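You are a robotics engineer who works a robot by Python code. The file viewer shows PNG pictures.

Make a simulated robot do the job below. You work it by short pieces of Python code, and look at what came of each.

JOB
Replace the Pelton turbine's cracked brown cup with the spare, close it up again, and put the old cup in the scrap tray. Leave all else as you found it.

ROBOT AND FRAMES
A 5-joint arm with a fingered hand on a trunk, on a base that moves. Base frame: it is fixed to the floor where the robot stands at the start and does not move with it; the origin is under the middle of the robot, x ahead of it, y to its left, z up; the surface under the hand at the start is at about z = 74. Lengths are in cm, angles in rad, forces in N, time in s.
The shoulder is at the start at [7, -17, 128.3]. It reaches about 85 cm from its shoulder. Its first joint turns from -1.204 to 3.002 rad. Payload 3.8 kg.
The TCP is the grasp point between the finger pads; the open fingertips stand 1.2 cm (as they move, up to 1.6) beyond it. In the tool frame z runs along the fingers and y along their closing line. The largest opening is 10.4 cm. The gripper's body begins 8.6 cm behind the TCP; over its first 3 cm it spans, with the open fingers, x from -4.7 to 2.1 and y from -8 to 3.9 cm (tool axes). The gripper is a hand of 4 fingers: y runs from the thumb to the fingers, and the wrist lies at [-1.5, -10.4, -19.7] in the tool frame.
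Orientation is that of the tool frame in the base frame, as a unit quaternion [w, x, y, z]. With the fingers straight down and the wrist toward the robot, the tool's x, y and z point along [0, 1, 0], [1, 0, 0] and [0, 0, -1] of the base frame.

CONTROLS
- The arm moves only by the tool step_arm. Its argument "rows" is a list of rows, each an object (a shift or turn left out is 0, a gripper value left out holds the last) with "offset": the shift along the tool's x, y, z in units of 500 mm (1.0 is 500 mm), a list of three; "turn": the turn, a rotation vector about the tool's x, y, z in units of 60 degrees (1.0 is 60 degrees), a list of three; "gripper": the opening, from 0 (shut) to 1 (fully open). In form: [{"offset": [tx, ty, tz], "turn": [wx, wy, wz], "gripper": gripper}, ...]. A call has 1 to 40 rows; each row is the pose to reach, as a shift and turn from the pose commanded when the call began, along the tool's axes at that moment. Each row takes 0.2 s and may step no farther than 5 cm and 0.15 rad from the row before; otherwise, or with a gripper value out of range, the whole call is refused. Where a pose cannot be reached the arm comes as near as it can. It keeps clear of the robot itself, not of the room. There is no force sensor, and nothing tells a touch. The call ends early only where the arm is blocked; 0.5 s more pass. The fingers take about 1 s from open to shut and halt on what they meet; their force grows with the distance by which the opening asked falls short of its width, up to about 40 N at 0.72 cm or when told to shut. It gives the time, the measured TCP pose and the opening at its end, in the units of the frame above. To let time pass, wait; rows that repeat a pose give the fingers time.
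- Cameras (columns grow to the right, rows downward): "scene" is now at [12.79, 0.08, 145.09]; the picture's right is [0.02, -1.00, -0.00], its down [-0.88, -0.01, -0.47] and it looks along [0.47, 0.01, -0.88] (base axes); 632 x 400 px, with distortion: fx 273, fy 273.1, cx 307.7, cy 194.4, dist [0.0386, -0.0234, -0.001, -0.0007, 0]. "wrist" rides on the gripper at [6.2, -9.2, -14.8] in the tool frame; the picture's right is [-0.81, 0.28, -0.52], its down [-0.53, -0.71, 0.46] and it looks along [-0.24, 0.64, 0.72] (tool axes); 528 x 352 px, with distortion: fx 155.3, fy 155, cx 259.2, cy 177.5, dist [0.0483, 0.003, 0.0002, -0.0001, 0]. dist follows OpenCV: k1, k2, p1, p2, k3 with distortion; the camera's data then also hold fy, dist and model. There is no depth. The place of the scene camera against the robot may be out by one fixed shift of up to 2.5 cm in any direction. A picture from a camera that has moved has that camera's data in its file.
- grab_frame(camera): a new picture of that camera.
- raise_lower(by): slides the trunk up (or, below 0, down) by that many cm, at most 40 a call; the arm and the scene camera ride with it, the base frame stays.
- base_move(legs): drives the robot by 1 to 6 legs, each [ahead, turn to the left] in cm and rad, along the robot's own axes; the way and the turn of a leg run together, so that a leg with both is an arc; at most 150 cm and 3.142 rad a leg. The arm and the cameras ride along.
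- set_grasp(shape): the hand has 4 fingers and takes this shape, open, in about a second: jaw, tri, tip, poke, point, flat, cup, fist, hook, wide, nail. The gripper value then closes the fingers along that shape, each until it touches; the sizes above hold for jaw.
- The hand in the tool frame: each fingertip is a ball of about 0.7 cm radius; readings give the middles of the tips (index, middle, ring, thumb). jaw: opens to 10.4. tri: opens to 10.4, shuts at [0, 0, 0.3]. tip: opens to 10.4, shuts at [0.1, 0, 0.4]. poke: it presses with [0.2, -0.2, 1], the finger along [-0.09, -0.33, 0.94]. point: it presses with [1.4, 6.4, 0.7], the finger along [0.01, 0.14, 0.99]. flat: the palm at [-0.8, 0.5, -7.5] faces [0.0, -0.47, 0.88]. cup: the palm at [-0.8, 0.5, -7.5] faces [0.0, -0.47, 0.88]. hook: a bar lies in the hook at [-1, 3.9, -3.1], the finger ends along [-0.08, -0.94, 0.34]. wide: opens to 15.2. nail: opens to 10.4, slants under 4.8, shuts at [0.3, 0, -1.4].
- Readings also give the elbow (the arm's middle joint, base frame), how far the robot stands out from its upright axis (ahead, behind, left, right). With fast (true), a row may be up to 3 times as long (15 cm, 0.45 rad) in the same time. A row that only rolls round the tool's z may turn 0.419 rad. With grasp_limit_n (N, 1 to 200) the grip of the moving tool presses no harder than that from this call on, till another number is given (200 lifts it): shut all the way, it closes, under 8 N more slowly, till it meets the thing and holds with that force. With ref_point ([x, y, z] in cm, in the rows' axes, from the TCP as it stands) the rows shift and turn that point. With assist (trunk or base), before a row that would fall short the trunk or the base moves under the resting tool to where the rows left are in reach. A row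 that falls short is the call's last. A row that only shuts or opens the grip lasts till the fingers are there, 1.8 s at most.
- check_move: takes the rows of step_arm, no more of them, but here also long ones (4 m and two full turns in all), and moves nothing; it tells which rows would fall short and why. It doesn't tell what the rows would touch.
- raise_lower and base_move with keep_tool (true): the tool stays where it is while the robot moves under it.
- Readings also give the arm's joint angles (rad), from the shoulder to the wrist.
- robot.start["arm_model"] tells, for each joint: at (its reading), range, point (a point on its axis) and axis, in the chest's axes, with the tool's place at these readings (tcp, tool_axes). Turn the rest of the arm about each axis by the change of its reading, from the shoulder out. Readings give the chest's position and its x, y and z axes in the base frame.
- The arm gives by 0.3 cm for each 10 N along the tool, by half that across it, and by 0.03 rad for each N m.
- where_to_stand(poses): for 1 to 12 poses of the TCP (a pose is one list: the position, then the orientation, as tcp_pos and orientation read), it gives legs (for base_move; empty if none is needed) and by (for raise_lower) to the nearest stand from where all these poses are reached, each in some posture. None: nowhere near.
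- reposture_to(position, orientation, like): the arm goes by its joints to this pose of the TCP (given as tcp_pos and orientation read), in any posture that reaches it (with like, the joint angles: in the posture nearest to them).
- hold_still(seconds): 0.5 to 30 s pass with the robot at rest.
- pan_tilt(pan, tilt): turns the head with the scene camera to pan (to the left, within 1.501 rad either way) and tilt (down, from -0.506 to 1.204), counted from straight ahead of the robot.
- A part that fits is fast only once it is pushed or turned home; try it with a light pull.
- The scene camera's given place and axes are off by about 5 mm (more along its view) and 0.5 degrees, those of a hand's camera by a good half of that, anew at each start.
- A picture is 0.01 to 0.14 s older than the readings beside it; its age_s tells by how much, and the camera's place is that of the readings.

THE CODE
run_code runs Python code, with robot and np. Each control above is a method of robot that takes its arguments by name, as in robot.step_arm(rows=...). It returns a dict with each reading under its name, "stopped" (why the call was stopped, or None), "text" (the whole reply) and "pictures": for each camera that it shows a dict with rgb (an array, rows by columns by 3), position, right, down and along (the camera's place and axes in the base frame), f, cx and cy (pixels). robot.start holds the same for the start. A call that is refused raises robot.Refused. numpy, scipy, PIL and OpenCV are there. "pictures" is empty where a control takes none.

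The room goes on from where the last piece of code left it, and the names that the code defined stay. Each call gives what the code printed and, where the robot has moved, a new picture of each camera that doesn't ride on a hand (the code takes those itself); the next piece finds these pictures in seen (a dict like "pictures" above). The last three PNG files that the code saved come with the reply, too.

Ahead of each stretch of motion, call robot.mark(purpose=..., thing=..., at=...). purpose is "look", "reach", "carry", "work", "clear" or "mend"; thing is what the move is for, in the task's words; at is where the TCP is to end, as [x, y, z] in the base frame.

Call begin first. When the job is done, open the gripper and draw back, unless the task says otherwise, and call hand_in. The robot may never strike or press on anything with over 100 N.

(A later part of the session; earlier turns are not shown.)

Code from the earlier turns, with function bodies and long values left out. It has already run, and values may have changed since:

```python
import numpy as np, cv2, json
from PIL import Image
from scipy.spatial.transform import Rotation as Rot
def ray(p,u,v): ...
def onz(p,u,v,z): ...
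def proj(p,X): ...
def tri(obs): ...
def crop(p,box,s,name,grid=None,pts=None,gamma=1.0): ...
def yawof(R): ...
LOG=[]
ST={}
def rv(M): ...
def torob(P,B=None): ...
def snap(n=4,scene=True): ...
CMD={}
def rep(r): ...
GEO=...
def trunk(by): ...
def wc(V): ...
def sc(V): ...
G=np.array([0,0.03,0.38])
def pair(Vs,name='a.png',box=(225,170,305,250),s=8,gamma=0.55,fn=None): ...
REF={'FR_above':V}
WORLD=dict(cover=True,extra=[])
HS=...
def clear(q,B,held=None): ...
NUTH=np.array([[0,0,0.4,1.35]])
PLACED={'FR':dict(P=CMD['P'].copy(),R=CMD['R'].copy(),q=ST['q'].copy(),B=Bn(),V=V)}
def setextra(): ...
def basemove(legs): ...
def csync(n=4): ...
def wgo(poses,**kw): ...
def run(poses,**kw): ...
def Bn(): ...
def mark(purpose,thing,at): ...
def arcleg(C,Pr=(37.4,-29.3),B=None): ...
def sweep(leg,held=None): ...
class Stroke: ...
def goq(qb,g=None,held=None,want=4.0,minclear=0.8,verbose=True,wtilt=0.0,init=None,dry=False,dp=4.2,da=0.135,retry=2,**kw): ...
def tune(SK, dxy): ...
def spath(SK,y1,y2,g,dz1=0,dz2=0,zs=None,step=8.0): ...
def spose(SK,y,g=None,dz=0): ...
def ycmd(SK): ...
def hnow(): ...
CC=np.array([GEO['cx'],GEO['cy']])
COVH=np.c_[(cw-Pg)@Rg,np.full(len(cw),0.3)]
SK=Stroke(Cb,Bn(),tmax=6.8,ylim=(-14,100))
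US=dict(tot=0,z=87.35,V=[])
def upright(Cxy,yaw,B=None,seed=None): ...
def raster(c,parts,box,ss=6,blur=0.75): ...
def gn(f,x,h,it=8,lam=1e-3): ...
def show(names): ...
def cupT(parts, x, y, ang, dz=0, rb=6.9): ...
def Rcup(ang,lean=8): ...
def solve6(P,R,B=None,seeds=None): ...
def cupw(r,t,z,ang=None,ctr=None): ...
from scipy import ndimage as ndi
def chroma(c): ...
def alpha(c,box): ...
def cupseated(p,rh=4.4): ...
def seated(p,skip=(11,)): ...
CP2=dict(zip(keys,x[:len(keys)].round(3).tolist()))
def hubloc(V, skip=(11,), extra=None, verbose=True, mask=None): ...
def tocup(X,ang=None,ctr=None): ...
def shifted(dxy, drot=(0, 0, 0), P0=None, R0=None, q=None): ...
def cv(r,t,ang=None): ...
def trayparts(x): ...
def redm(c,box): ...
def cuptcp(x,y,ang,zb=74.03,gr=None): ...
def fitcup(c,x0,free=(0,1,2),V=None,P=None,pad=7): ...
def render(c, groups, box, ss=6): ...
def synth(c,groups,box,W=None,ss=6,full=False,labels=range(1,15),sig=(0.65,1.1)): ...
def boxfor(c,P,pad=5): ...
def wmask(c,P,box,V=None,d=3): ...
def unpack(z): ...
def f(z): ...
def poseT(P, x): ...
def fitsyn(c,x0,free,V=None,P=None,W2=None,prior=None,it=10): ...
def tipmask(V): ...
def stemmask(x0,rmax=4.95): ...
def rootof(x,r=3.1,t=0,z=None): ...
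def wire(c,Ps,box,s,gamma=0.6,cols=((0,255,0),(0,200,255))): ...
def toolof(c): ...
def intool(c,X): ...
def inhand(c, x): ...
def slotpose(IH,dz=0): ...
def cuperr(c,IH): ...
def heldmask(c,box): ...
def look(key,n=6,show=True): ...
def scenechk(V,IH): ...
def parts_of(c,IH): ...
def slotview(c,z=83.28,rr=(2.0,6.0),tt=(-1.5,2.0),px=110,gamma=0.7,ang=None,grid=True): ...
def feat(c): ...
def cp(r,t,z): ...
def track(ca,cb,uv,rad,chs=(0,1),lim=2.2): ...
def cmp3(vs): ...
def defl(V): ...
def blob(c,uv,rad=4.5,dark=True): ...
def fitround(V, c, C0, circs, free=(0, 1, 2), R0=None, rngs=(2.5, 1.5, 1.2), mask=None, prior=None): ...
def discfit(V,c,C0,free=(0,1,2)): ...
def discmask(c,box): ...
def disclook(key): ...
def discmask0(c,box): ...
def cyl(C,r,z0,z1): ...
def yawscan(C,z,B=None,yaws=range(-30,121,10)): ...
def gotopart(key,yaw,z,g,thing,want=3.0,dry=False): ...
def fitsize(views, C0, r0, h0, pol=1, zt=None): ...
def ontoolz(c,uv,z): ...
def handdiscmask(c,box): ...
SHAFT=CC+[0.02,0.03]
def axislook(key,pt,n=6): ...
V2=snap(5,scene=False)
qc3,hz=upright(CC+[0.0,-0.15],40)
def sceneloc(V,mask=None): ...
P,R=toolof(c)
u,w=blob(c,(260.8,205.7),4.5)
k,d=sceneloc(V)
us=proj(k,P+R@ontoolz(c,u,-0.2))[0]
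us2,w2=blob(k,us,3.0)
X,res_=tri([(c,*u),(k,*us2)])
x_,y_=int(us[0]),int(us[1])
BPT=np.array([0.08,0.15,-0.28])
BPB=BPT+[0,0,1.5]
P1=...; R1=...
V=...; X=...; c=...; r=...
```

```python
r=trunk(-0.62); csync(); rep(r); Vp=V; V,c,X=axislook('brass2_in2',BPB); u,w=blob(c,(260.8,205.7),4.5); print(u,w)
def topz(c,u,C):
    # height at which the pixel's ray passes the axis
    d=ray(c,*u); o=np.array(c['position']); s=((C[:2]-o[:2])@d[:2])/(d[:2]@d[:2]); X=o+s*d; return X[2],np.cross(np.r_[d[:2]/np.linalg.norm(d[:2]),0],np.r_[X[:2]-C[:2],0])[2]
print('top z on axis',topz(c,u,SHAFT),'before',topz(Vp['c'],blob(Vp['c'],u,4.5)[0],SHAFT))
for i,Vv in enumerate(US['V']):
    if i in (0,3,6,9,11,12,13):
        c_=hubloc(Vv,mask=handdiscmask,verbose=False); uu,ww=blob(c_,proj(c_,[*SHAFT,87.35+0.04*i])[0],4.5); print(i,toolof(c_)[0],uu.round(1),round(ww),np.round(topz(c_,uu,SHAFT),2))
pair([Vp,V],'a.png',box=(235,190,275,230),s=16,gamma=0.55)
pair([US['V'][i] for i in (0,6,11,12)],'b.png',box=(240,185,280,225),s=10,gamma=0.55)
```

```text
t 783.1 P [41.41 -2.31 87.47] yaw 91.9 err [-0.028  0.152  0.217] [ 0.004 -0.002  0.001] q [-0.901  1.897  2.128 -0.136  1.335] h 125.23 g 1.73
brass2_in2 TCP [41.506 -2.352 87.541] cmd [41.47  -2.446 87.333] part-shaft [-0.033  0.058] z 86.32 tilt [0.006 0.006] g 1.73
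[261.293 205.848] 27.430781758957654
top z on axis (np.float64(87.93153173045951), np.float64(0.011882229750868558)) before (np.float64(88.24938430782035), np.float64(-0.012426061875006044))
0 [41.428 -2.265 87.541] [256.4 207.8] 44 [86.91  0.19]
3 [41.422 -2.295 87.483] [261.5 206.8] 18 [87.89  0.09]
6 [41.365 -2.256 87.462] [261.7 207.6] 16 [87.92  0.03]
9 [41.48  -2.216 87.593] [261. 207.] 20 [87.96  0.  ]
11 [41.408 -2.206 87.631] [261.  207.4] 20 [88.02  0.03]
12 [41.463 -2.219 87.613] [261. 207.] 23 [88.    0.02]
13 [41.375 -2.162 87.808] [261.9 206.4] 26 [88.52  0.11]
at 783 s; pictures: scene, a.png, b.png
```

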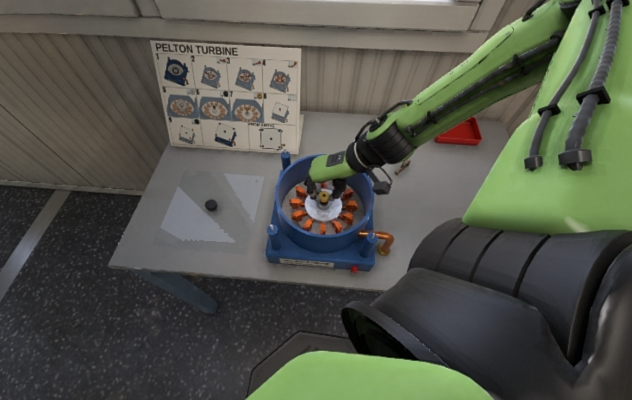

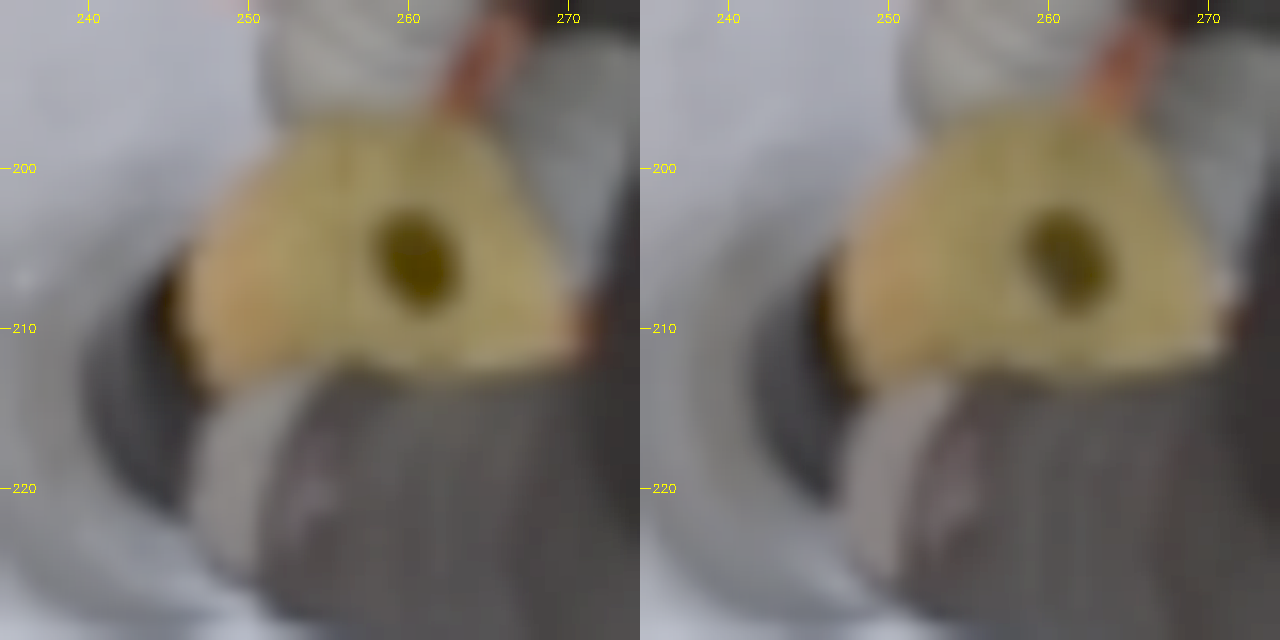

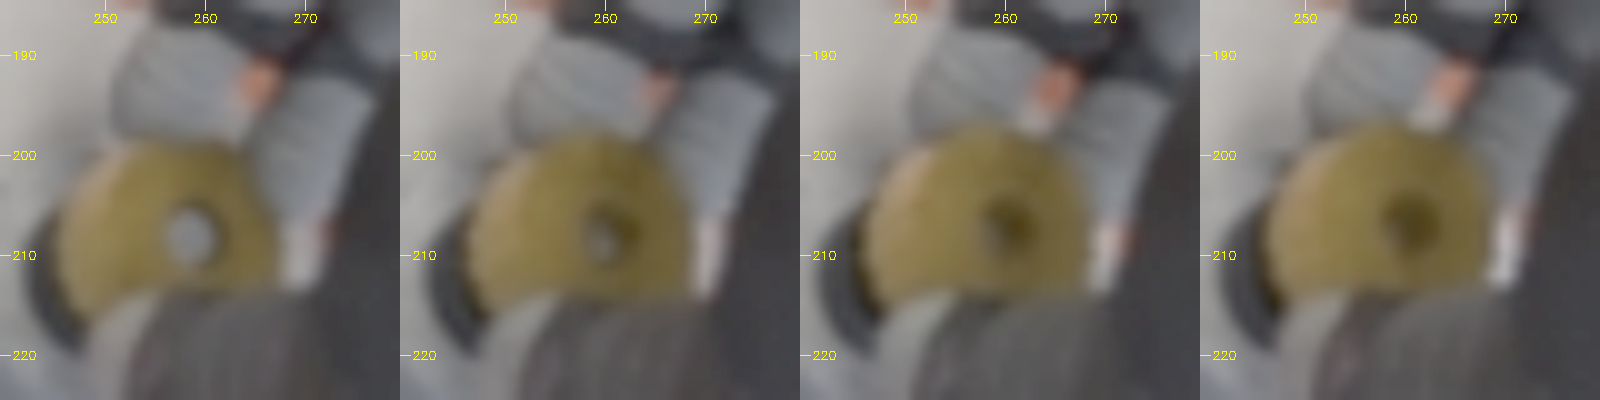

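```python
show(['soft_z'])
B=Bn(); print(B,hnow(),CMD['P'])
Cg=CMD['P']+CMD['R']@G; print(Cg)
S1=Stroke(Cg,B,tmax=5.0,h=B[3],zmax=0.1); print(S1.hump,S1.ya,S1.yb)
for y in range(int(S1.ya),42,6): a=S1.T[list(S1.ys).index(y)] if y in S1.ys else None; print(y,a['tilt'].round(1),a['e'].round(2))
S2=Stroke([*CC,86.95],B,tmax=6.8); print(S2.h,S2.hump,S2.ya,S2.yb)
for y in range(int(S2.ya),int(S2.yb)+1,8): a=S2.T[list(S2.ys).index(y)]; print(y,a['tilt'].round(1),a['e'].round(2),end=' | ')
print(SK.off)
```

```text
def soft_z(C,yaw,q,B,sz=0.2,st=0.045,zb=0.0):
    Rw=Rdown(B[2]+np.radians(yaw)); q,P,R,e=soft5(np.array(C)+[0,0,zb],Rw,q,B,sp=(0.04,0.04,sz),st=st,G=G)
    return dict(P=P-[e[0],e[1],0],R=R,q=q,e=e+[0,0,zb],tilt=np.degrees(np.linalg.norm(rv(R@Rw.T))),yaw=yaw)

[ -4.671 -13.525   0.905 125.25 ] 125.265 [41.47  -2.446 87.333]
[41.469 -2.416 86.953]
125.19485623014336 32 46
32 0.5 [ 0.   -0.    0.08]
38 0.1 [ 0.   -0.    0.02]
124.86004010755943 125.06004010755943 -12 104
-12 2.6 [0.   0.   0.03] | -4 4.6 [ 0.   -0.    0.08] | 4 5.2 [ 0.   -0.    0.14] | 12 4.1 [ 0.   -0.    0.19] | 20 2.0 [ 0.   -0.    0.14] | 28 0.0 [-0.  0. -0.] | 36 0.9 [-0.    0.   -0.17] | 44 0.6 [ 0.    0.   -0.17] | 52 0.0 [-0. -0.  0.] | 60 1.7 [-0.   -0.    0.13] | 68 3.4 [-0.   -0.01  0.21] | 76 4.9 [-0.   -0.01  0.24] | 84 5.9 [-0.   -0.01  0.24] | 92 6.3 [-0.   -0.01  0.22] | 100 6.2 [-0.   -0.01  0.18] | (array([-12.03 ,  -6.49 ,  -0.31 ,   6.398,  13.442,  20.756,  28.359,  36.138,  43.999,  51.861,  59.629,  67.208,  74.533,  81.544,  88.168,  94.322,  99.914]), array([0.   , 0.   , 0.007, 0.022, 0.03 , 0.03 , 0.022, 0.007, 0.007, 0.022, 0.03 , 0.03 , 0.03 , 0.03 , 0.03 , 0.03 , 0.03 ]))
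at 783 s; pictures: none, as the robot has not moved
```

```python
def screwin(SK,nmax,state,meas_,force=15,go=0.38):
    for k in range(nmax):
        poses=([] if ST['g']>3.5 else [(CMD['P'],CMD['R'],go)])+(spath(SK,ycmd(SK),SK.yb,go) if abs(ycmd(SK)-SK.yb)>2 else [])
        poses+=[spose(SK,SK.yb,0.0)]+spath(SK,SK.yb,SK.ya,0.0)
        if len(poses)>40: print('too many rows',len(poses)); return 'rows'
        r=run(poses,grasp_limit_n=force)
        if r is None: return 'refused'
        LOG[-1]['loaded']=True
        if r['short']: return 'short'
        state['tot']+=SK.yb-SK.ya
        V=snap(4,scene=False); state['V'].append(V)
        try: z=meas_(V,state['z'])
        except Exception as ex: print(ex); z=state['z']
        state['z']=z; state.setdefault('zs',[]).append(z)
        print('%4d t%.0f err'%(state['tot'],ST['t']),r['e'].round(2),'eyaw %.3f'%r['er'][2],'nut z %.2f'%z,'g',ST['g'],'tips',ST['tips'][[0,1,3],:2].ravel(),'h',ST['chest'][2])
        if abs(r['er'][2])>state.get('stop',1): return 'tight'
    return 'more'
def yel(c): 
    k=dict(c); a=c['rgb'].astype(float); s=np.clip(60+2.5*(0.5*(a[...,0]+a[...,1])-a[...,2])-2.0*np.maximum(a[...,0]-a[...,1]-25,0),0,255); k['rgb']=np.repeat(s[...,None],3,2); return k
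def brassz(V,z0):
    c=hubloc(V,skip=() if V.get('new',True) else (11,),mask=handdiscmask,verbose=False)
    x,n,e=fitround(V,c,[*SHAFT,z0],[(0,0.40,32,None,0)],(2,),rngs=(1.5,1.2,1.0)); x2,n2,e2=fitround(V,c,[*SHAFT,z0],[(0,1.25,64,'far',0)],(2,),rngs=(1.5,1.2))
    V['zz']=(x[2],x2[2]); print('   hole z %.2f (%d) rim z %.2f (%d)'%(x[2],n,x2[2],n2),'TCP',toolof(c)[0]); return x[2]
for i in (0,3,6,9,12): Vv=US['V'][i]; Vv['new']=False; brassz(Vv,87.35+0.04*i)
brassz(REF['brass2_in2'],87.9)
mark('work','brass nut',[*CC,87.3])
r=wgo([(CMD['P'],CMD['R'],0.38)]); rep(r)
r=trunk(S2.h-hnow()); csync(); rep(r)
V=snap(4,scene=False); REF['brass2_rest']=V; brassz(V,87.9)
SK=Stroke([*CC,86.95],Bn(),tmax=6.8,ylim=(-24,100),h=Bn()[3]); print(SK.h,SK.hump,SK.ya,SK.yb); tune(SK,np.array([-0.02,0.0]))
SB=dict(tot=0,z=87.9,V=[])
```

```text
hole z 87.47 (10) rim z 87.41 (2) TCP [41.428 -2.265 87.541]
   hole z 87.59 (16) rim z 87.48 (4) TCP [41.422 -2.295 87.483]
Traceback (most recent call last):
  File "code174", line 25, in <module>
    for i in (0,3,6,9,12): Vv=US['V'][i]; Vv['new']=False; brassz(Vv,87.35+0.04*i)
                                                           ~~~~~~^^^^^^^^^^^^^^^^^
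  File "code174", line 23, in brassz
    x,n,e=fitround(V,c,[*SHAFT,z0],[(0,0.40,32,None,0)],(2,),rngs=(1.5,1.2,1.0)); x2,n2,e2=fitround(V,c,[*SHAFT,z0],[(0,1.25,64,'far',0)],(2,),rngs=(1.5,1.2))
                                                                                           ~~~~~~~~^^^^^^^^^^^^^^^^^^^^^^^^^^^^^^^^^^^^^^^^^^^^^^^^^^^^^^^^^^^
  File "code150", line 18, in fitround
    D,UV,NR=np.vstack(D),np.vstack(UV),np.vstack(NR)
            ~~~~~~~~~^^^
ValueError: need at least one array to concatenate
at 783 s; pictures: none, as the robot has not moved
```

```python
def brassz(V,z0,show=True):
    c=V['c'] if 'box' in V else hubloc(V,skip=() if V.get('new',True) else (11,),mask=handdiscmask,verbose=False); k=yel(c)
    m=lambda uv:(uv[:,1]<212.5)&(uv[:,0]<268)&((uv[:,1]>199)|(uv[:,0]<252)|(V['g']>3))|((uv[:,0]<246)&(uv[:,1]<218))
    x,n,e=fitround(V,k,[*SHAFT,z0],[(0,1.27,72,'far',0),(-1.0,1.27,72,'near',0)],(2,),rngs=(2,1.5,1.2),mask=m)
    x2,n2,e2=fitround(V,c,[*SHAFT,x[2]],[(0,0.40,32,None,0)],(2,),rngs=(1.5,1.2,1.0),mask=lambda uv:np.ones(len(uv),bool))
    if show: print('   outline z %.2f (%d) hole z %.2f (%d)'%(x[2],n,x2[2],n2),'TCP',toolof(c)[0])
    return x[2]
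for i in range(14): Vv=US['V'][i]; Vv['new']=False; brassz(Vv,87.35+0.04*i)
brassz(REF['brass2_in2'],87.9)
for k in ('open1','open2','open3'):
    Vv=REF[k]; Vv['new']=False; print(k,Vv['g'],Vv['P']); 
    try: brassz(Vv,87.35)
    except Exception as ex: print(ex)
```

```text
outline z 87.31 (33) hole z 87.45 (18) TCP [41.428 -2.265 87.541]
   outline z 87.38 (26) hole z 87.49 (14) TCP [41.4   -2.263 87.5  ]
   outline z 87.39 (28) hole z 87.51 (12) TCP [41.414 -2.244 87.502]
   outline z 87.46 (23) hole z 87.60 (27) TCP [41.422 -2.295 87.483]
   outline z 87.50 (24) hole z 87.61 (13) TCP [41.401 -2.258 87.496]
   outline z 87.55 (23) hole z 87.67 (32) TCP [41.441 -2.269 87.48 ]
   outline z 87.60 (22) hole z 87.65 (30) TCP [41.365 -2.256 87.462]
   outline z 87.66 (24) hole z 87.75 (32) TCP [41.4   -2.215 87.607]
   outline z 87.72 (23) hole z 87.79 (32) TCP [41.465 -2.219 87.618]
   outline z 87.75 (22) hole z 87.84 (32) TCP [41.48  -2.216 87.593]
   outline z 87.78 (21) hole z 87.86 (32) TCP [41.464 -2.228 87.596]
   outline z 87.83 (21) hole z 87.86 (26) TCP [41.408 -2.206 87.631]
   outline z 87.85 (21) hole z 87.92 (32) TCP [41.463 -2.219 87.613]
   outline z 88.37 (18) hole z 88.50 (25) TCP [41.375 -2.162 87.808]
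   outline z 87.81 (18) hole z 87.94 (32) TCP [41.506 -2.352 87.541]
open1 5.19 [41.42 -2.16 93.56]
   outline z 87.28 (16) hole z 87.39 (32) TCP [41.579 -1.998 93.522]
open2 4.46 [41.49 -2.26 93.56]
   outline z 87.27 (26) hole z 87.43 (32) TCP [41.486 -2.232 93.488]
open3 4.37 [41.4  -2.29 87.24]
   outline z 87.32 (36) hole z 87.45 (32) TCP [41.442 -2.32  87.378]
at 783 s; pictures: none, as the robot has not moved
```

```python
mark('work','brass nut',[*CC,87.3])
r=wgo([(CMD['P'],CMD['R'],0.38)]); rep(r)
r=trunk(S2.h-hnow()); csync(); rep(r)
V=snap(4,scene=False); REF['brass2_rest']=V; brassz(V,87.85)
SK=Stroke([*CC,86.95],Bn(),tmax=6.8,ylim=(-24,100),h=Bn()[3]); print(SK.h,SK.hump,SK.ya,SK.yb); tune(SK,np.array([0.0,0.03]))
SB=dict(tot=0,z=87.82,V=[])
print(screwin(SK,2,SB,brassz))
pair([V]+SB['V'],'a.png',box=(235,185,280,230),s=11,gamma=0.55)
```

```text
t 784.4 P [41.65 -2.58 87.28] yaw 91.9 err [ 0.18  -0.134 -0.053] [0.004 0.    0.001] q [-0.904  1.892  2.126 -0.136  1.33 ] h 125.33 g 3.9
t 785.1 P [41.48 -2.45 86.88] yaw 91.9 err [ 0.01  -0.004  0.002] [0.004 0.    0.001] q [-0.902  1.895  2.128 -0.136  1.333] h 124.78 g 3.93
   outline z 87.76 (29) hole z 87.94 (32) TCP [41.555 -2.379 86.935]
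124.75 125.05988163064518 -14 100
lo [  nan   nan  0.08 -0.22 -0.22 -0.22 -0.22 -0.37 -0.37 -0.37 -0.22 -0.22 -0.22 -0.22 -0.22 -0.22 -0.22 -0.37] 
hi [ nan  nan 0.52 0.52 0.52 0.52 0.52 0.37 0.22 0.37 0.52 0.52 0.52 0.52 0.52 0.52 0.52 0.52] 
off [ 0.    0.08  0.16  0.1   0.03  0.03  0.02  0.   -0.02  0.    0.02  0.03  0.03  0.03  0.03  0.03  0.02  0.01]
   outline z 87.87 (17) hole z 87.92 (32) TCP [41.415 -2.392 87.463]
 114 t792 err [-0.09 -0.08  0.01] eyaw 0.003 nut z 87.87 g 1.85 tips [ 0.93  1.6  -0.88  1.66 -0.03 -1.57] h 124.85
   outline z 87.87 (18) hole z 87.89 (32) TCP [41.471 -2.26  87.454]
 228 t802 err [-0.    0.05  0.03] eyaw -0.001 nut z 87.87 g 1.69 tips [ 0.91  1.41 -0.91  1.44  0.   -1.8 ] h 124.9
more
at 802 s; pictures: scene, a.png
```

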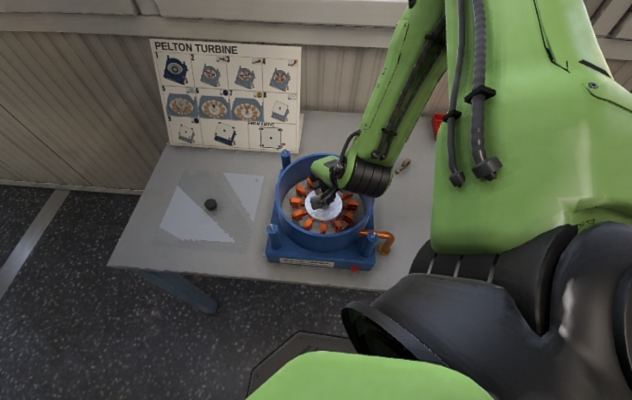

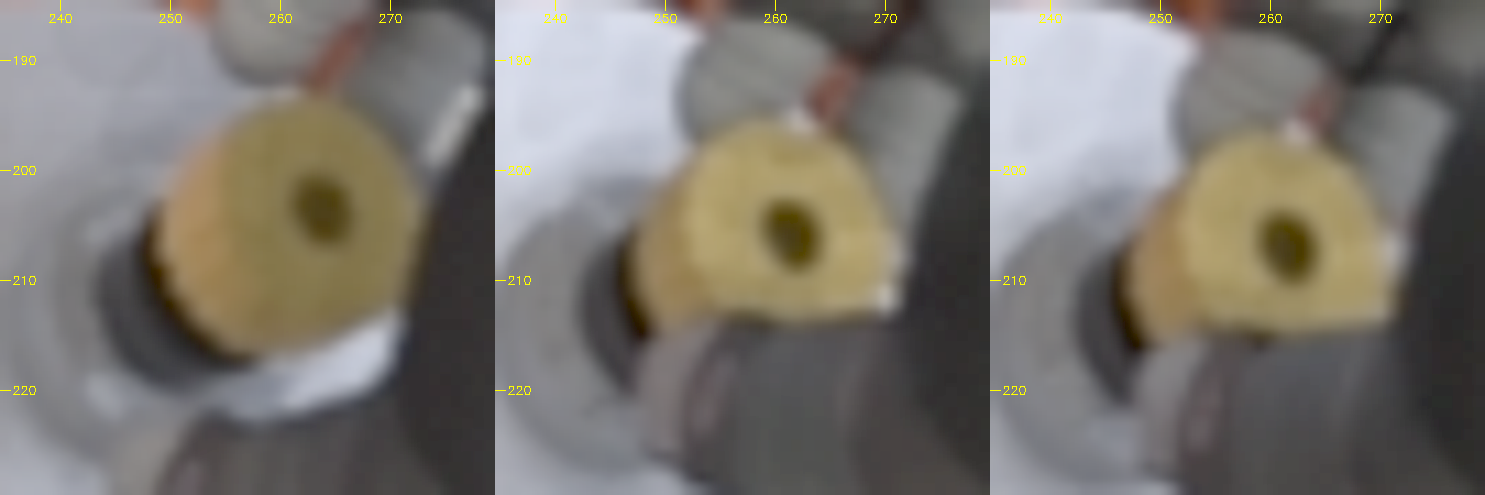

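```python
print(screwin(SK,4,SB,brassz))
pair(SB['V'][-3:],'a.png',box=(235,185,280,230),s=11,gamma=0.55)
```

```text
outline z 87.79 (18) hole z 87.83 (32) TCP [41.433 -2.276 87.436]
 342 t812 err [-0.05  0.04  0.04] eyaw -0.002 nut z 87.79 g 1.62 tips [ 0.93  1.52 -0.79  1.45 -0.13 -1.77] h 125.01
   outline z 87.78 (19) hole z 87.83 (32) TCP [41.522 -2.251 87.419]
 456 t822 err [0.03 0.07 0.02] eyaw 0.000 nut z 87.78 g 1.66 tips [ 0.95  1.4  -0.92  1.48 -0.06 -1.84] h 124.83
   outline z 87.75 (19) hole z 87.79 (32) TCP [41.475 -2.296 87.505]
 570 t832 err [-0.07  0.03  0.13] eyaw -0.003 nut z 87.75 g 1.76 tips [ 0.85  1.5  -0.92  1.48  0.   -1.69] h 124.97
   outline z 87.67 (20) hole z 87.74 (32) TCP [41.5   -2.239 87.401]
 684 t842 err [-0.    0.12 -0.02] eyaw -0.004 nut z 87.67 g 1.88 tips [ 0.94  1.34 -0.91  1.38  0.05 -1.85] h 124.77
more
at 842 s; pictures: scene, a.png
```

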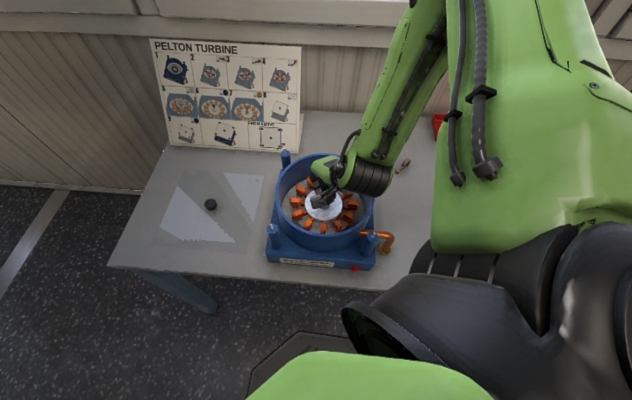

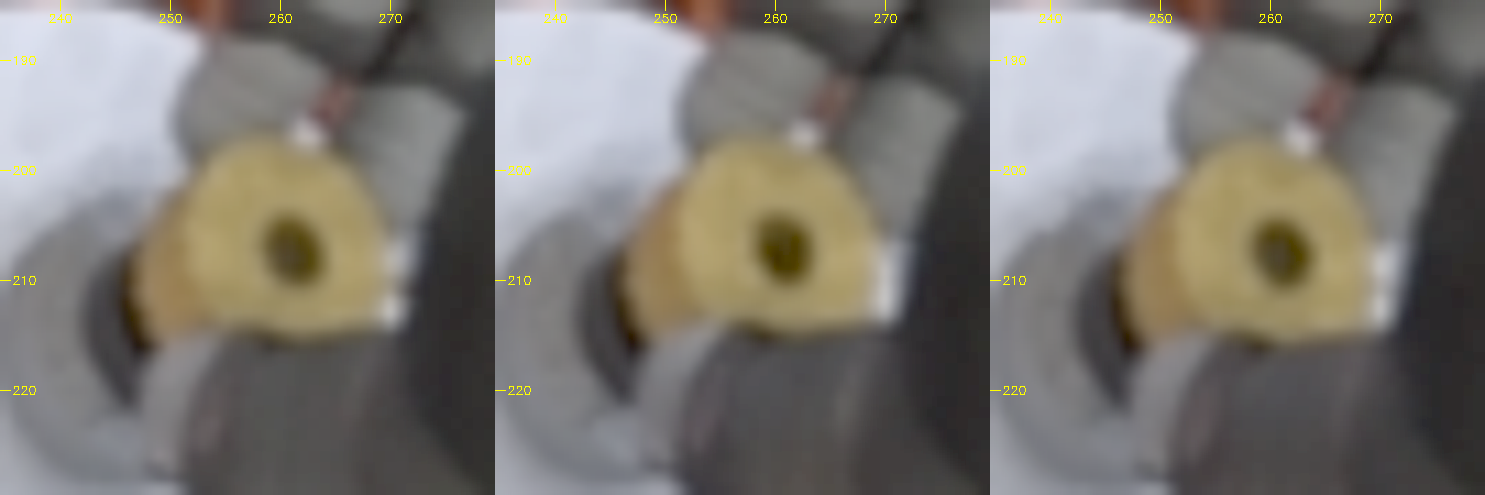

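```python
SB['stop']=0.008
print(screwin(SK,6,SB,brassz))
pair(SB['V'][-3:],'a.png',box=(235,185,280,230),s=11,gamma=0.55)
```

```text
outline z 87.65 (21) hole z 87.69 (32) TCP [41.499 -2.217 87.447]
 798 t852 err [0.01 0.14 0.01] eyaw -0.002 nut z 87.65 g 1.74 tips [ 1.    1.27 -0.8   1.57  0.03 -1.9 ] h 124.83
   outline z 87.60 (20) hole z 87.66 (32) TCP [41.456 -2.292 87.389]
 912 t862 err [-0.14 -0.01 -0.05] eyaw 0.003 nut z 87.60 g 1.43 tips [ 0.86  1.4  -0.8   1.57  0.04 -1.7 ] h 124.86
   outline z 87.54 (19) hole z 87.64 (32) TCP [41.331 -2.301 87.465]
1026 t872 err [-0.15  0.14 -0.1 ] eyaw -0.004 nut z 87.54 g 1.32 tips [ 0.94  1.47 -0.99  1.6  -0.13 -1.67] h 124.74
   outline z 87.47 (22) hole z 87.62 (32) TCP [41.471 -2.257 87.454]
1140 t882 err [-0.03  0.08  0.06] eyaw -0.002 nut z 87.47 g 1.55 tips [ 0.91  1.29 -0.96  1.46 -0.04 -1.71] h 124.78
   outline z 87.42 (23) hole z 87.56 (32) TCP [41.399 -2.272 87.454]
1254 t892 err [-0.    0.04  0.14] eyaw -0.004 nut z 87.42 g 1.79 tips [ 0.83  1.48 -0.88  1.61 -0.13 -1.73] h 124.83
   outline z 87.43 (24) hole z 87.56 (32) TCP [41.452 -2.25  87.454]
1368 t901 err [0.05 0.07 0.15] eyaw -0.006 nut z 87.43 g 1.68 tips [ 0.83  1.41 -0.88  1.61  0.   -1.85] h 124.87
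more
at 901 s; pictures: scene, a.png
```

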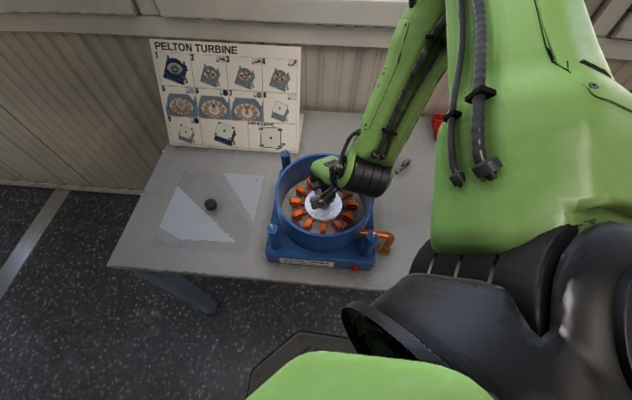

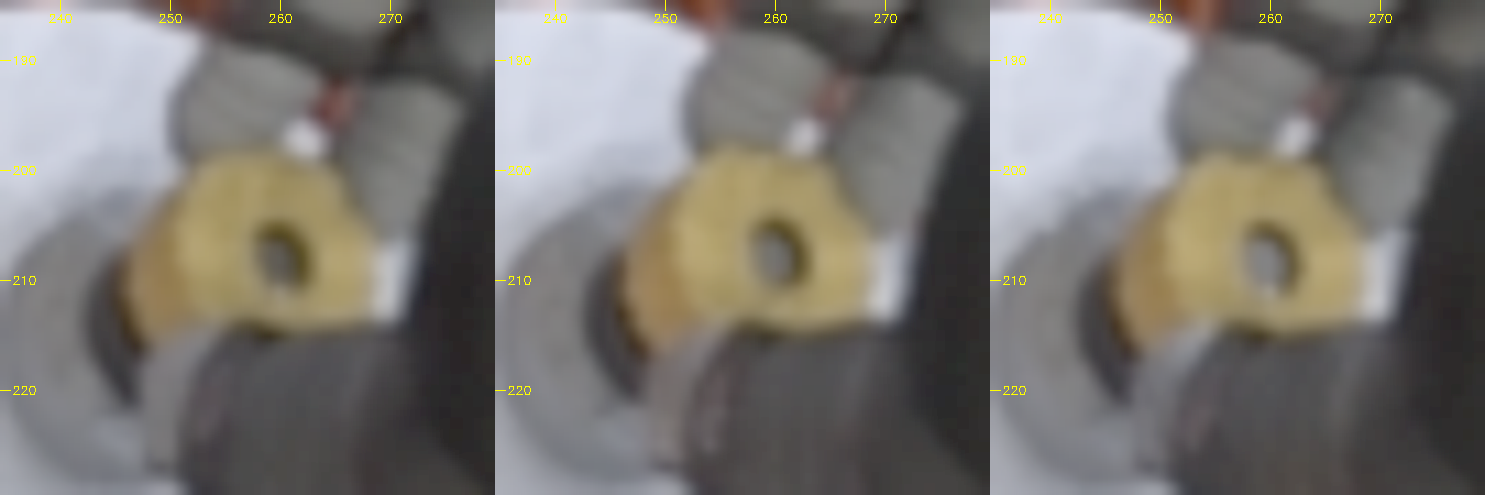

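```python
SB['stop']=0.009
for k in range(3):
    res_=screwin(SK,1,SB,brassz,force=20); print(res_,'er',rv(ST['R']@CMD['R'].T).round(4),'q',ST['q'])
    if res_!='more': break
pair(SB['V'][-3:]+[REF['open3']],'a.png',box=(240,188,278,226),s=10,gamma=0.55)
```

```text
outline z 87.36 (30) hole z 87.50 (32) TCP [41.48  -2.342 87.452]
1482 t912 err [ 0.06 -0.08  0.02] eyaw -0.001 nut z 87.36 g 1.66 tips [ 1.16  1.26 -0.85  1.47  0.16 -1.74] h 124.82
more er [ 0.001 -0.002 -0.002] q [-1.119  2.339  2.384 -1.031  2.543]
   outline z 87.28 (21) hole z 87.47 (32) TCP [41.225 -2.211 87.485]
1596 t921 err [-0.2   0.15  0.09] eyaw 0.005 nut z 87.28 g 1.62 tips [ 0.86  1.31 -0.92  1.73 -0.51 -1.61] h 124.79
more er [-0.     0.005  0.005] q [-1.115  2.34   2.386 -1.023  2.541]
   outline z 87.19 (19) hole z 87.04 (17) TCP [41.09  -1.757 87.835]
1710 t931 err [-0.43  0.53  0.42] eyaw 0.012 nut z 87.19 g 0.65 tips [ 0.86  0.33 -0.99  1.69 -1.75 -0.51] h 124.89
tight er [-0.     0.001  0.012] q [-1.11   2.346  2.386 -1.018  2.539]
at 931 s; pictures: scene, a.png
```

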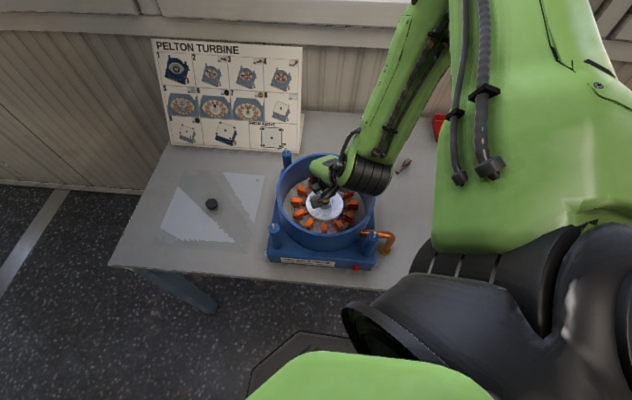

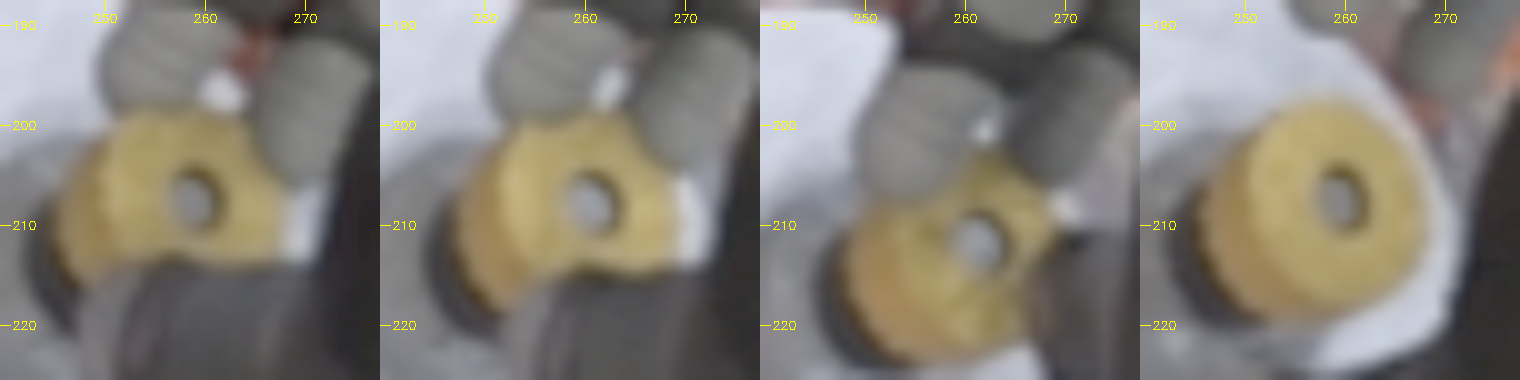

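```python
mark('clear','brass nut',CMD['P']+[0,0,6.5])
r=wgo([(CMD['P'],CMD['R'],0.5)]); rep(r); print(ST['tips'])
V=snap(4,scene=False); brassz(V,87.3)
r=trunk(131.2-hnow()); csync(); rep(r)
V2=snap(6); REF['brass2_done']=V2; brassz(V2,87.3)
pair([V,REF['open3']],'a.png',box=(235,185,280,230),s=14,gamma=0.6)
Image.fromarray(V2['w']['rgb']).resize((1056,704),Image.BICUBIC).save('b.png')
PC=PLACED['cover']; print(PC['P'],PC['q'],PC['B'],torob(PC['P'],PC['B']))
for k in ('cover_grip','cover_above','cover_table_held','cover_table_free'):
    Vv=REF[k]; print(k,Vv['P'],np.degrees(yawof(Vv['R'])).round(2),Vv['q'],Vv['B'],Vv['g'])
print(Bn(),COVH.shape)
```

```text
t 932.9 P [41.38 -2.37 87.32] yaw 37.8 err [-0.04  -0.106 -0.023] [-0.002  0.001 -0.002] q [-1.126  2.349  2.381 -1.031  2.552] h 124.73 g 5.69
[[ 0.89  3.3   0.42]
 [-0.88  3.31  0.41]
 [-2.53 -0.72 -5.5 ]
 [ 0.11 -3.85  0.3 ]]
   outline z 87.35 (34) hole z 87.48 (32) TCP [41.465 -2.332 87.327]
t 934.2 P [41.52 -2.27 93.56] yaw 37.8 err [ 0.1   -0.006 -0.218] [-0.001 -0.001 -0.001] q [-1.121  2.34   2.384 -1.031  2.543] h 131.17 g 5.22
   outline z 87.23 (23) hole z 87.42 (32) TCP [41.509 -2.294 93.628]
[37.685 28.482 76.358] [-0.89   1.881  2.204 -0.321  1.477] [  0.975  -1.567   1.35  113.75 ] [ 37.368 -29.228  76.358]
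cover_grip [41.39 -2.43 91.66] 106.44 [-0.909  1.981  2.042  0.099  1.199] [ -4.71  -13.48    0.898 128.93 ] 2.38
cover_above [41.5  -2.32 95.4 ] 106.44 [-0.911  1.981  2.042  0.099  1.199] [ -4.54  -13.52    0.898 132.62 ] 2.27
cover_table_held [37.73 28.59 76.44] 106.55 [-0.89   1.881  2.204 -0.321  1.477] [  1.05  -1.62   1.35 113.83] 2.28
cover_table_free [37.69 28.48 76.3 ] 106.55 [-0.89   1.881  2.204 -0.321  1.477] [  1.01  -1.62   1.35 113.79] 5.19
[ -4.67  -13.526   0.905 131.25 ] (24, 4)
at 934 s; pictures: scene, a.png, b.png
```

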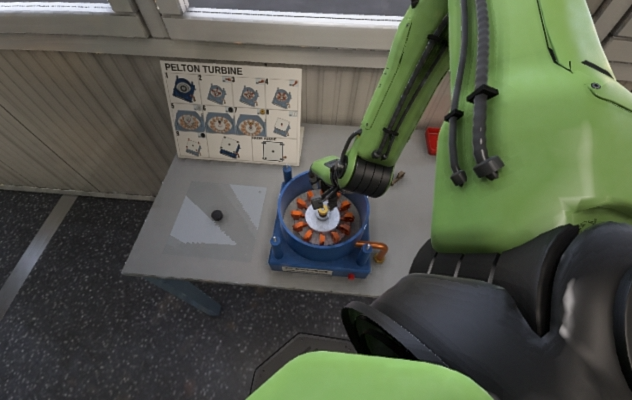

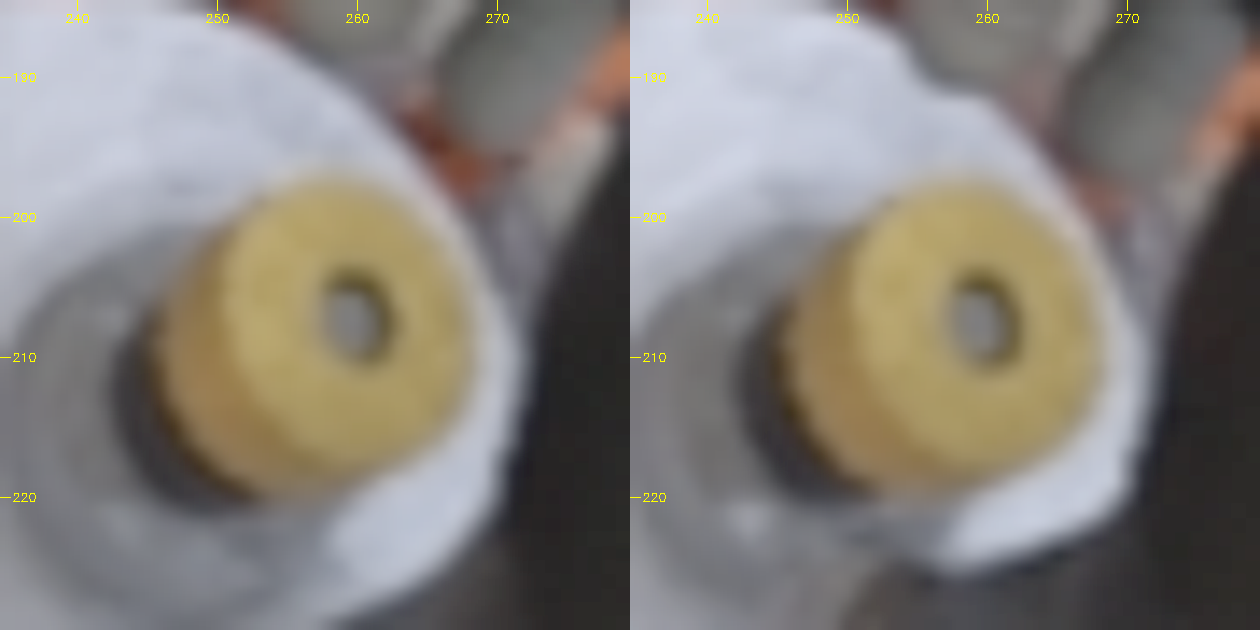

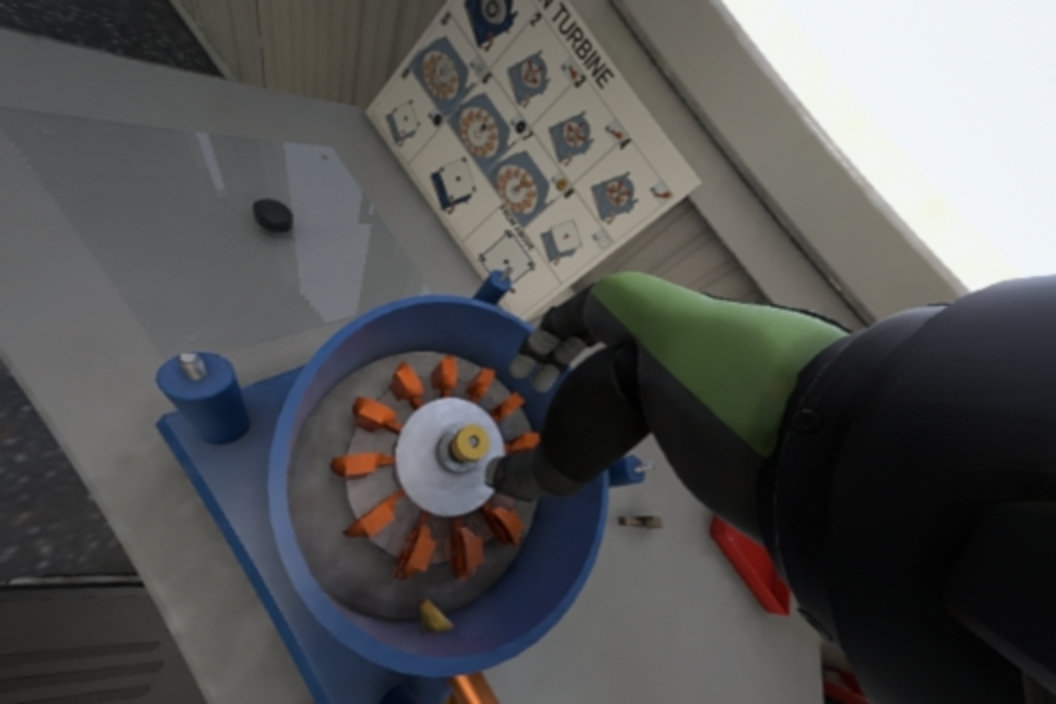

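```python
mark('reach','clear cover',PC['P'])
WORLD['zc']=87.4
leg,Be=arcleg(PC['C'],Pr=torob(PC['C'],PC['B'])[:2]); print(leg,Be)
r=goq(PC['q'],dp=3.5,want=2.0,verbose=False)
print('sweep',sweep(leg))
if sweep(leg)>1.0:
    r=basemove([leg]); rep(r)
    V=snap(5); REF['cover2_above']=V; c=wc(V)
    KNB=[(0,GEO['rk'],48,'far',1),(-GEO['hk'],GEO['rk'],48,'near',1)]
    xk,n,e=fitround(V,c,PC['C'],KNB,(0,1),rngs=(5,2.5,1.5)); print(xk,n,e,'in tool',intool(c,xk[:3]),toolof(c)[0])
    Image.fromarray(V['w']['rgb']).resize((1056,704),Image.BICUBIC).save('b.png')
```

```text
[13.32165753013399, 0.44481570948435323] [  0.992  -1.588   1.35  131.25 ]
t 936.4 P [41.37 -2.11 93.94] yaw 80.8 err [ 0.003  0.012 -0.148] [-0.002 -0.001 -0.003] q [-0.888  1.885  2.206 -0.325  1.482] h 131.31 g 5.22
sweep 3.412975123259163
base [  1.03   -1.69    1.343 131.32 ] 76.96716054563286
t 938.7 P [37.71 28.21 93.94] yaw 105.9 err None None q [-0.89   1.885  2.21  -0.326  1.484] h 131.32 g 5.22
[37.663 28.697 76.73   0.     0.   ] 44 0.29 in tool [-0.126  0.489 17.333] [37.673 28.207 94.064]
at 939 s; pictures: scene, b.png
```

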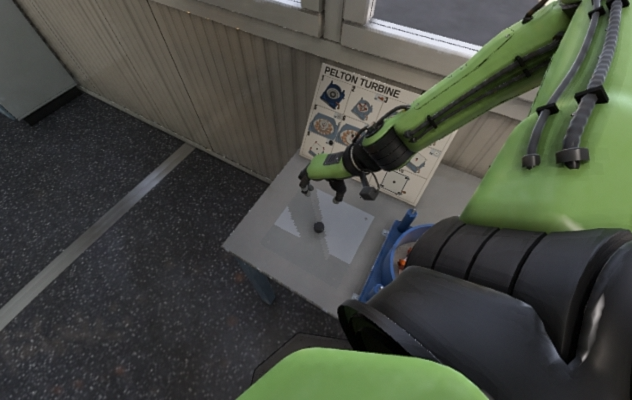

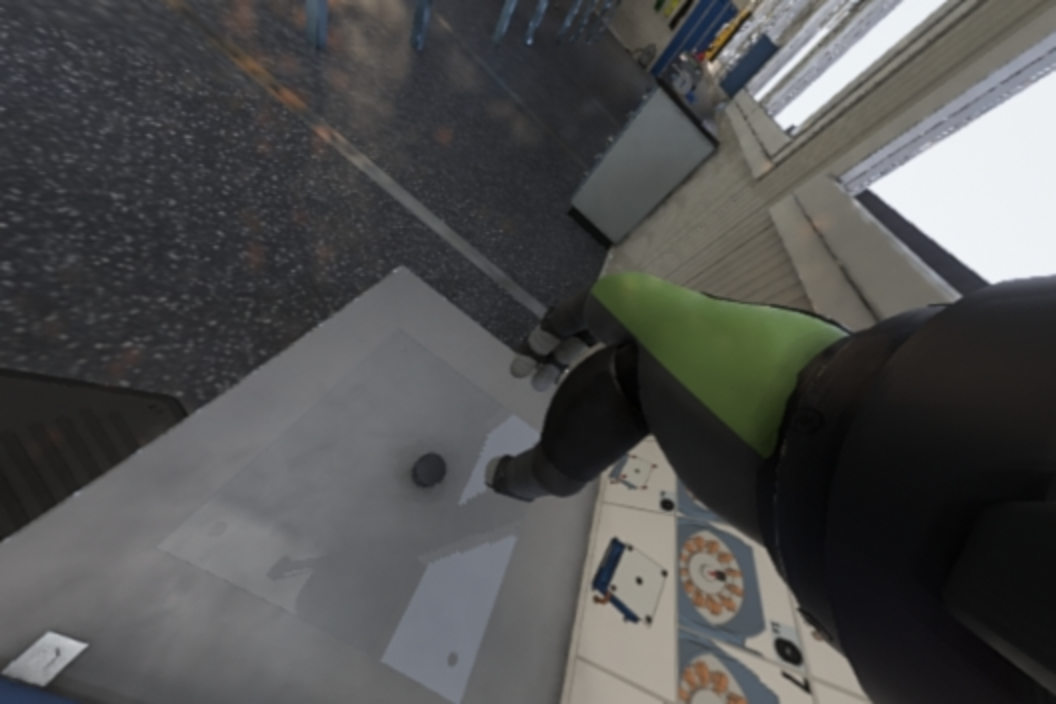

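```python
P,R=toolof(c); d=np.array([37.665,28.67])-(P+R@[0,0.1,0])[:2]; dy=np.radians(106.5)-yawof(CMD['R']); P1,R1,_=shifted(d,(0,0,dy)); print(d,dy,P1-CMD['P'])
r=run([(0.5*(P1+CMD['P']),Rot.from_rotvec([0,0,dy/2]).as_matrix()@CMD['R']),(P1,R1)]); rep(r)
B=Bn(); B[3]+=76.45-CMD['P'][2]; print('clear low',clear(ST['q'],B).round(1))
r=trunk(76.48-CMD['P'][2]); csync(); rep(r)
V=snap(6); REF['cover2_down']=V; c=wc(V)
xk,n,e=fitround(V,c,PC['C'],KNB,(0,1)); print(xk,n,e,'in tool',intool(c,xk[:3]),toolof(c)[0])
Vv=REF['cover_table_free']; c_=wc(Vv); x_,n,e=fitround(Vv,c_,PC['C'],KNB,(0,1)); print('at release',x_,intool(c_,x_[:3]),toolof(c_)[0])
pair([V,Vv,REF['cover_grip']],'a.png',box=(235,180,285,235),s=10,gamma=0.6)
```

```text
[0.02  0.367] 0.009705936106129132 [0.02  0.367 0.29 ]
t 939.5 P [37.73 28.63 94.24] yaw 106.4 err [-0.007 -0.022 -0.082] [-0.    -0.    -0.001] q [-0.883  1.904  2.204 -0.316  1.496] h 131.30 g 5.22
clear low [ 0.   0.  -0.   2.   2.1  3.7  1.8  4.2  2.8  5.   8.6  7.   6.8  7.8 17.9 14.9 10.   6.7]
t 942.1 P [37.7  28.73 76.59] yaw 106.4 err [-0.037  0.078  0.11 ] [-0.    -0.    -0.001] q [-0.885  1.904  2.203 -0.314  1.496] h 113.54 g 5.22
[37.698 28.621 76.73   0.     0.   ] 34 0.29 in tool [ 0.051 -0.01  -0.289] [37.744 28.645 76.441]
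at release [37.667 28.64  76.73   0.     0.   ] [-0.053  0.078 -0.411] [37.638 28.55  76.319]
at 942 s; pictures: scene, a.png
```

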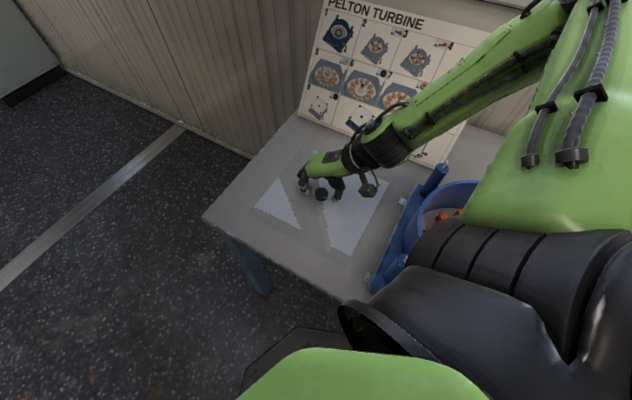

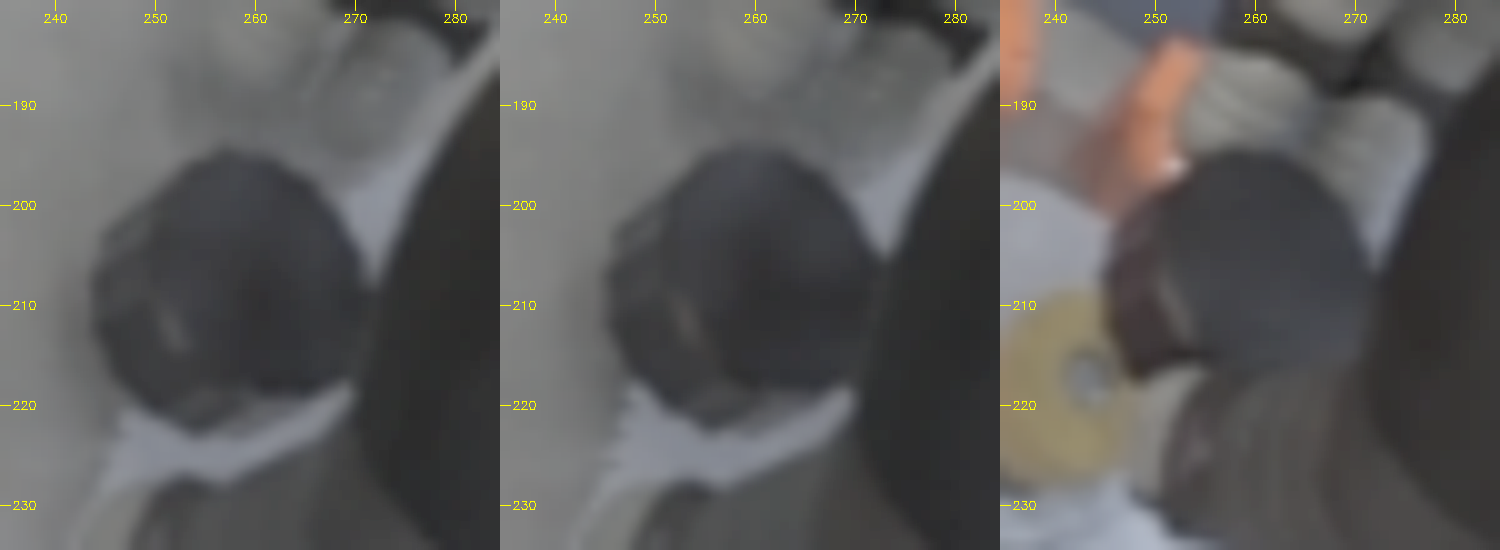

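```python
r=wgo([(CMD['P'],CMD['R'],0.0)],grasp_limit_n=20); rep(r); LOG[-1]['loaded']=True; print(ST['tips'])
V=snap(8); REF['cover2_grip']=V
PLACED['cover']['on']=False; setextra()
mark('carry','clear cover',[*CC,91.7])
r=trunk(94.6-CMD['P'][2]); csync(); rep(r)
V2=snap(8); REF['cover2_up']=V2
def big(p,g=0.7,s=2): return (255*(np.array(Image.fromarray(p['rgb']).resize((p['rgb'].shape[1]*s,p['rgb'].shape[0]*s),Image.BICUBIC))/255.)**g).astype(np.uint8)
Image.fromarray(big(V['w'])).save('a.png'); Image.fromarray(big(V2['w'])).save('b.png'); Image.fromarray(big(REF['cover_above']['w'])).save('c.png')
```

```text
t 944.7 P [37.77 28.7  76.24] yaw 106.4 err [-0.014  0.026 -0.24 ] [ 0.002 -0.    -0.001] q [-0.883  1.904  2.203 -0.314  1.496] h 113.48 g 2.2
[[ 0.97  1.73  0.34]
 [-0.9   1.83  0.43]
 [-2.57 -0.42 -6.49]
 [ 0.03 -2.09  0.23]]
t 947.3 P [37.85 28.57 94.48] yaw 106.4 err [ 0.066 -0.104 -0.12 ] [-0.001  0.002 -0.001] q [-0.887  1.901  2.201 -0.312  1.492] h 131.60 g 2.18
at 947 s; pictures: scene, a.png, b.png, c.png
```

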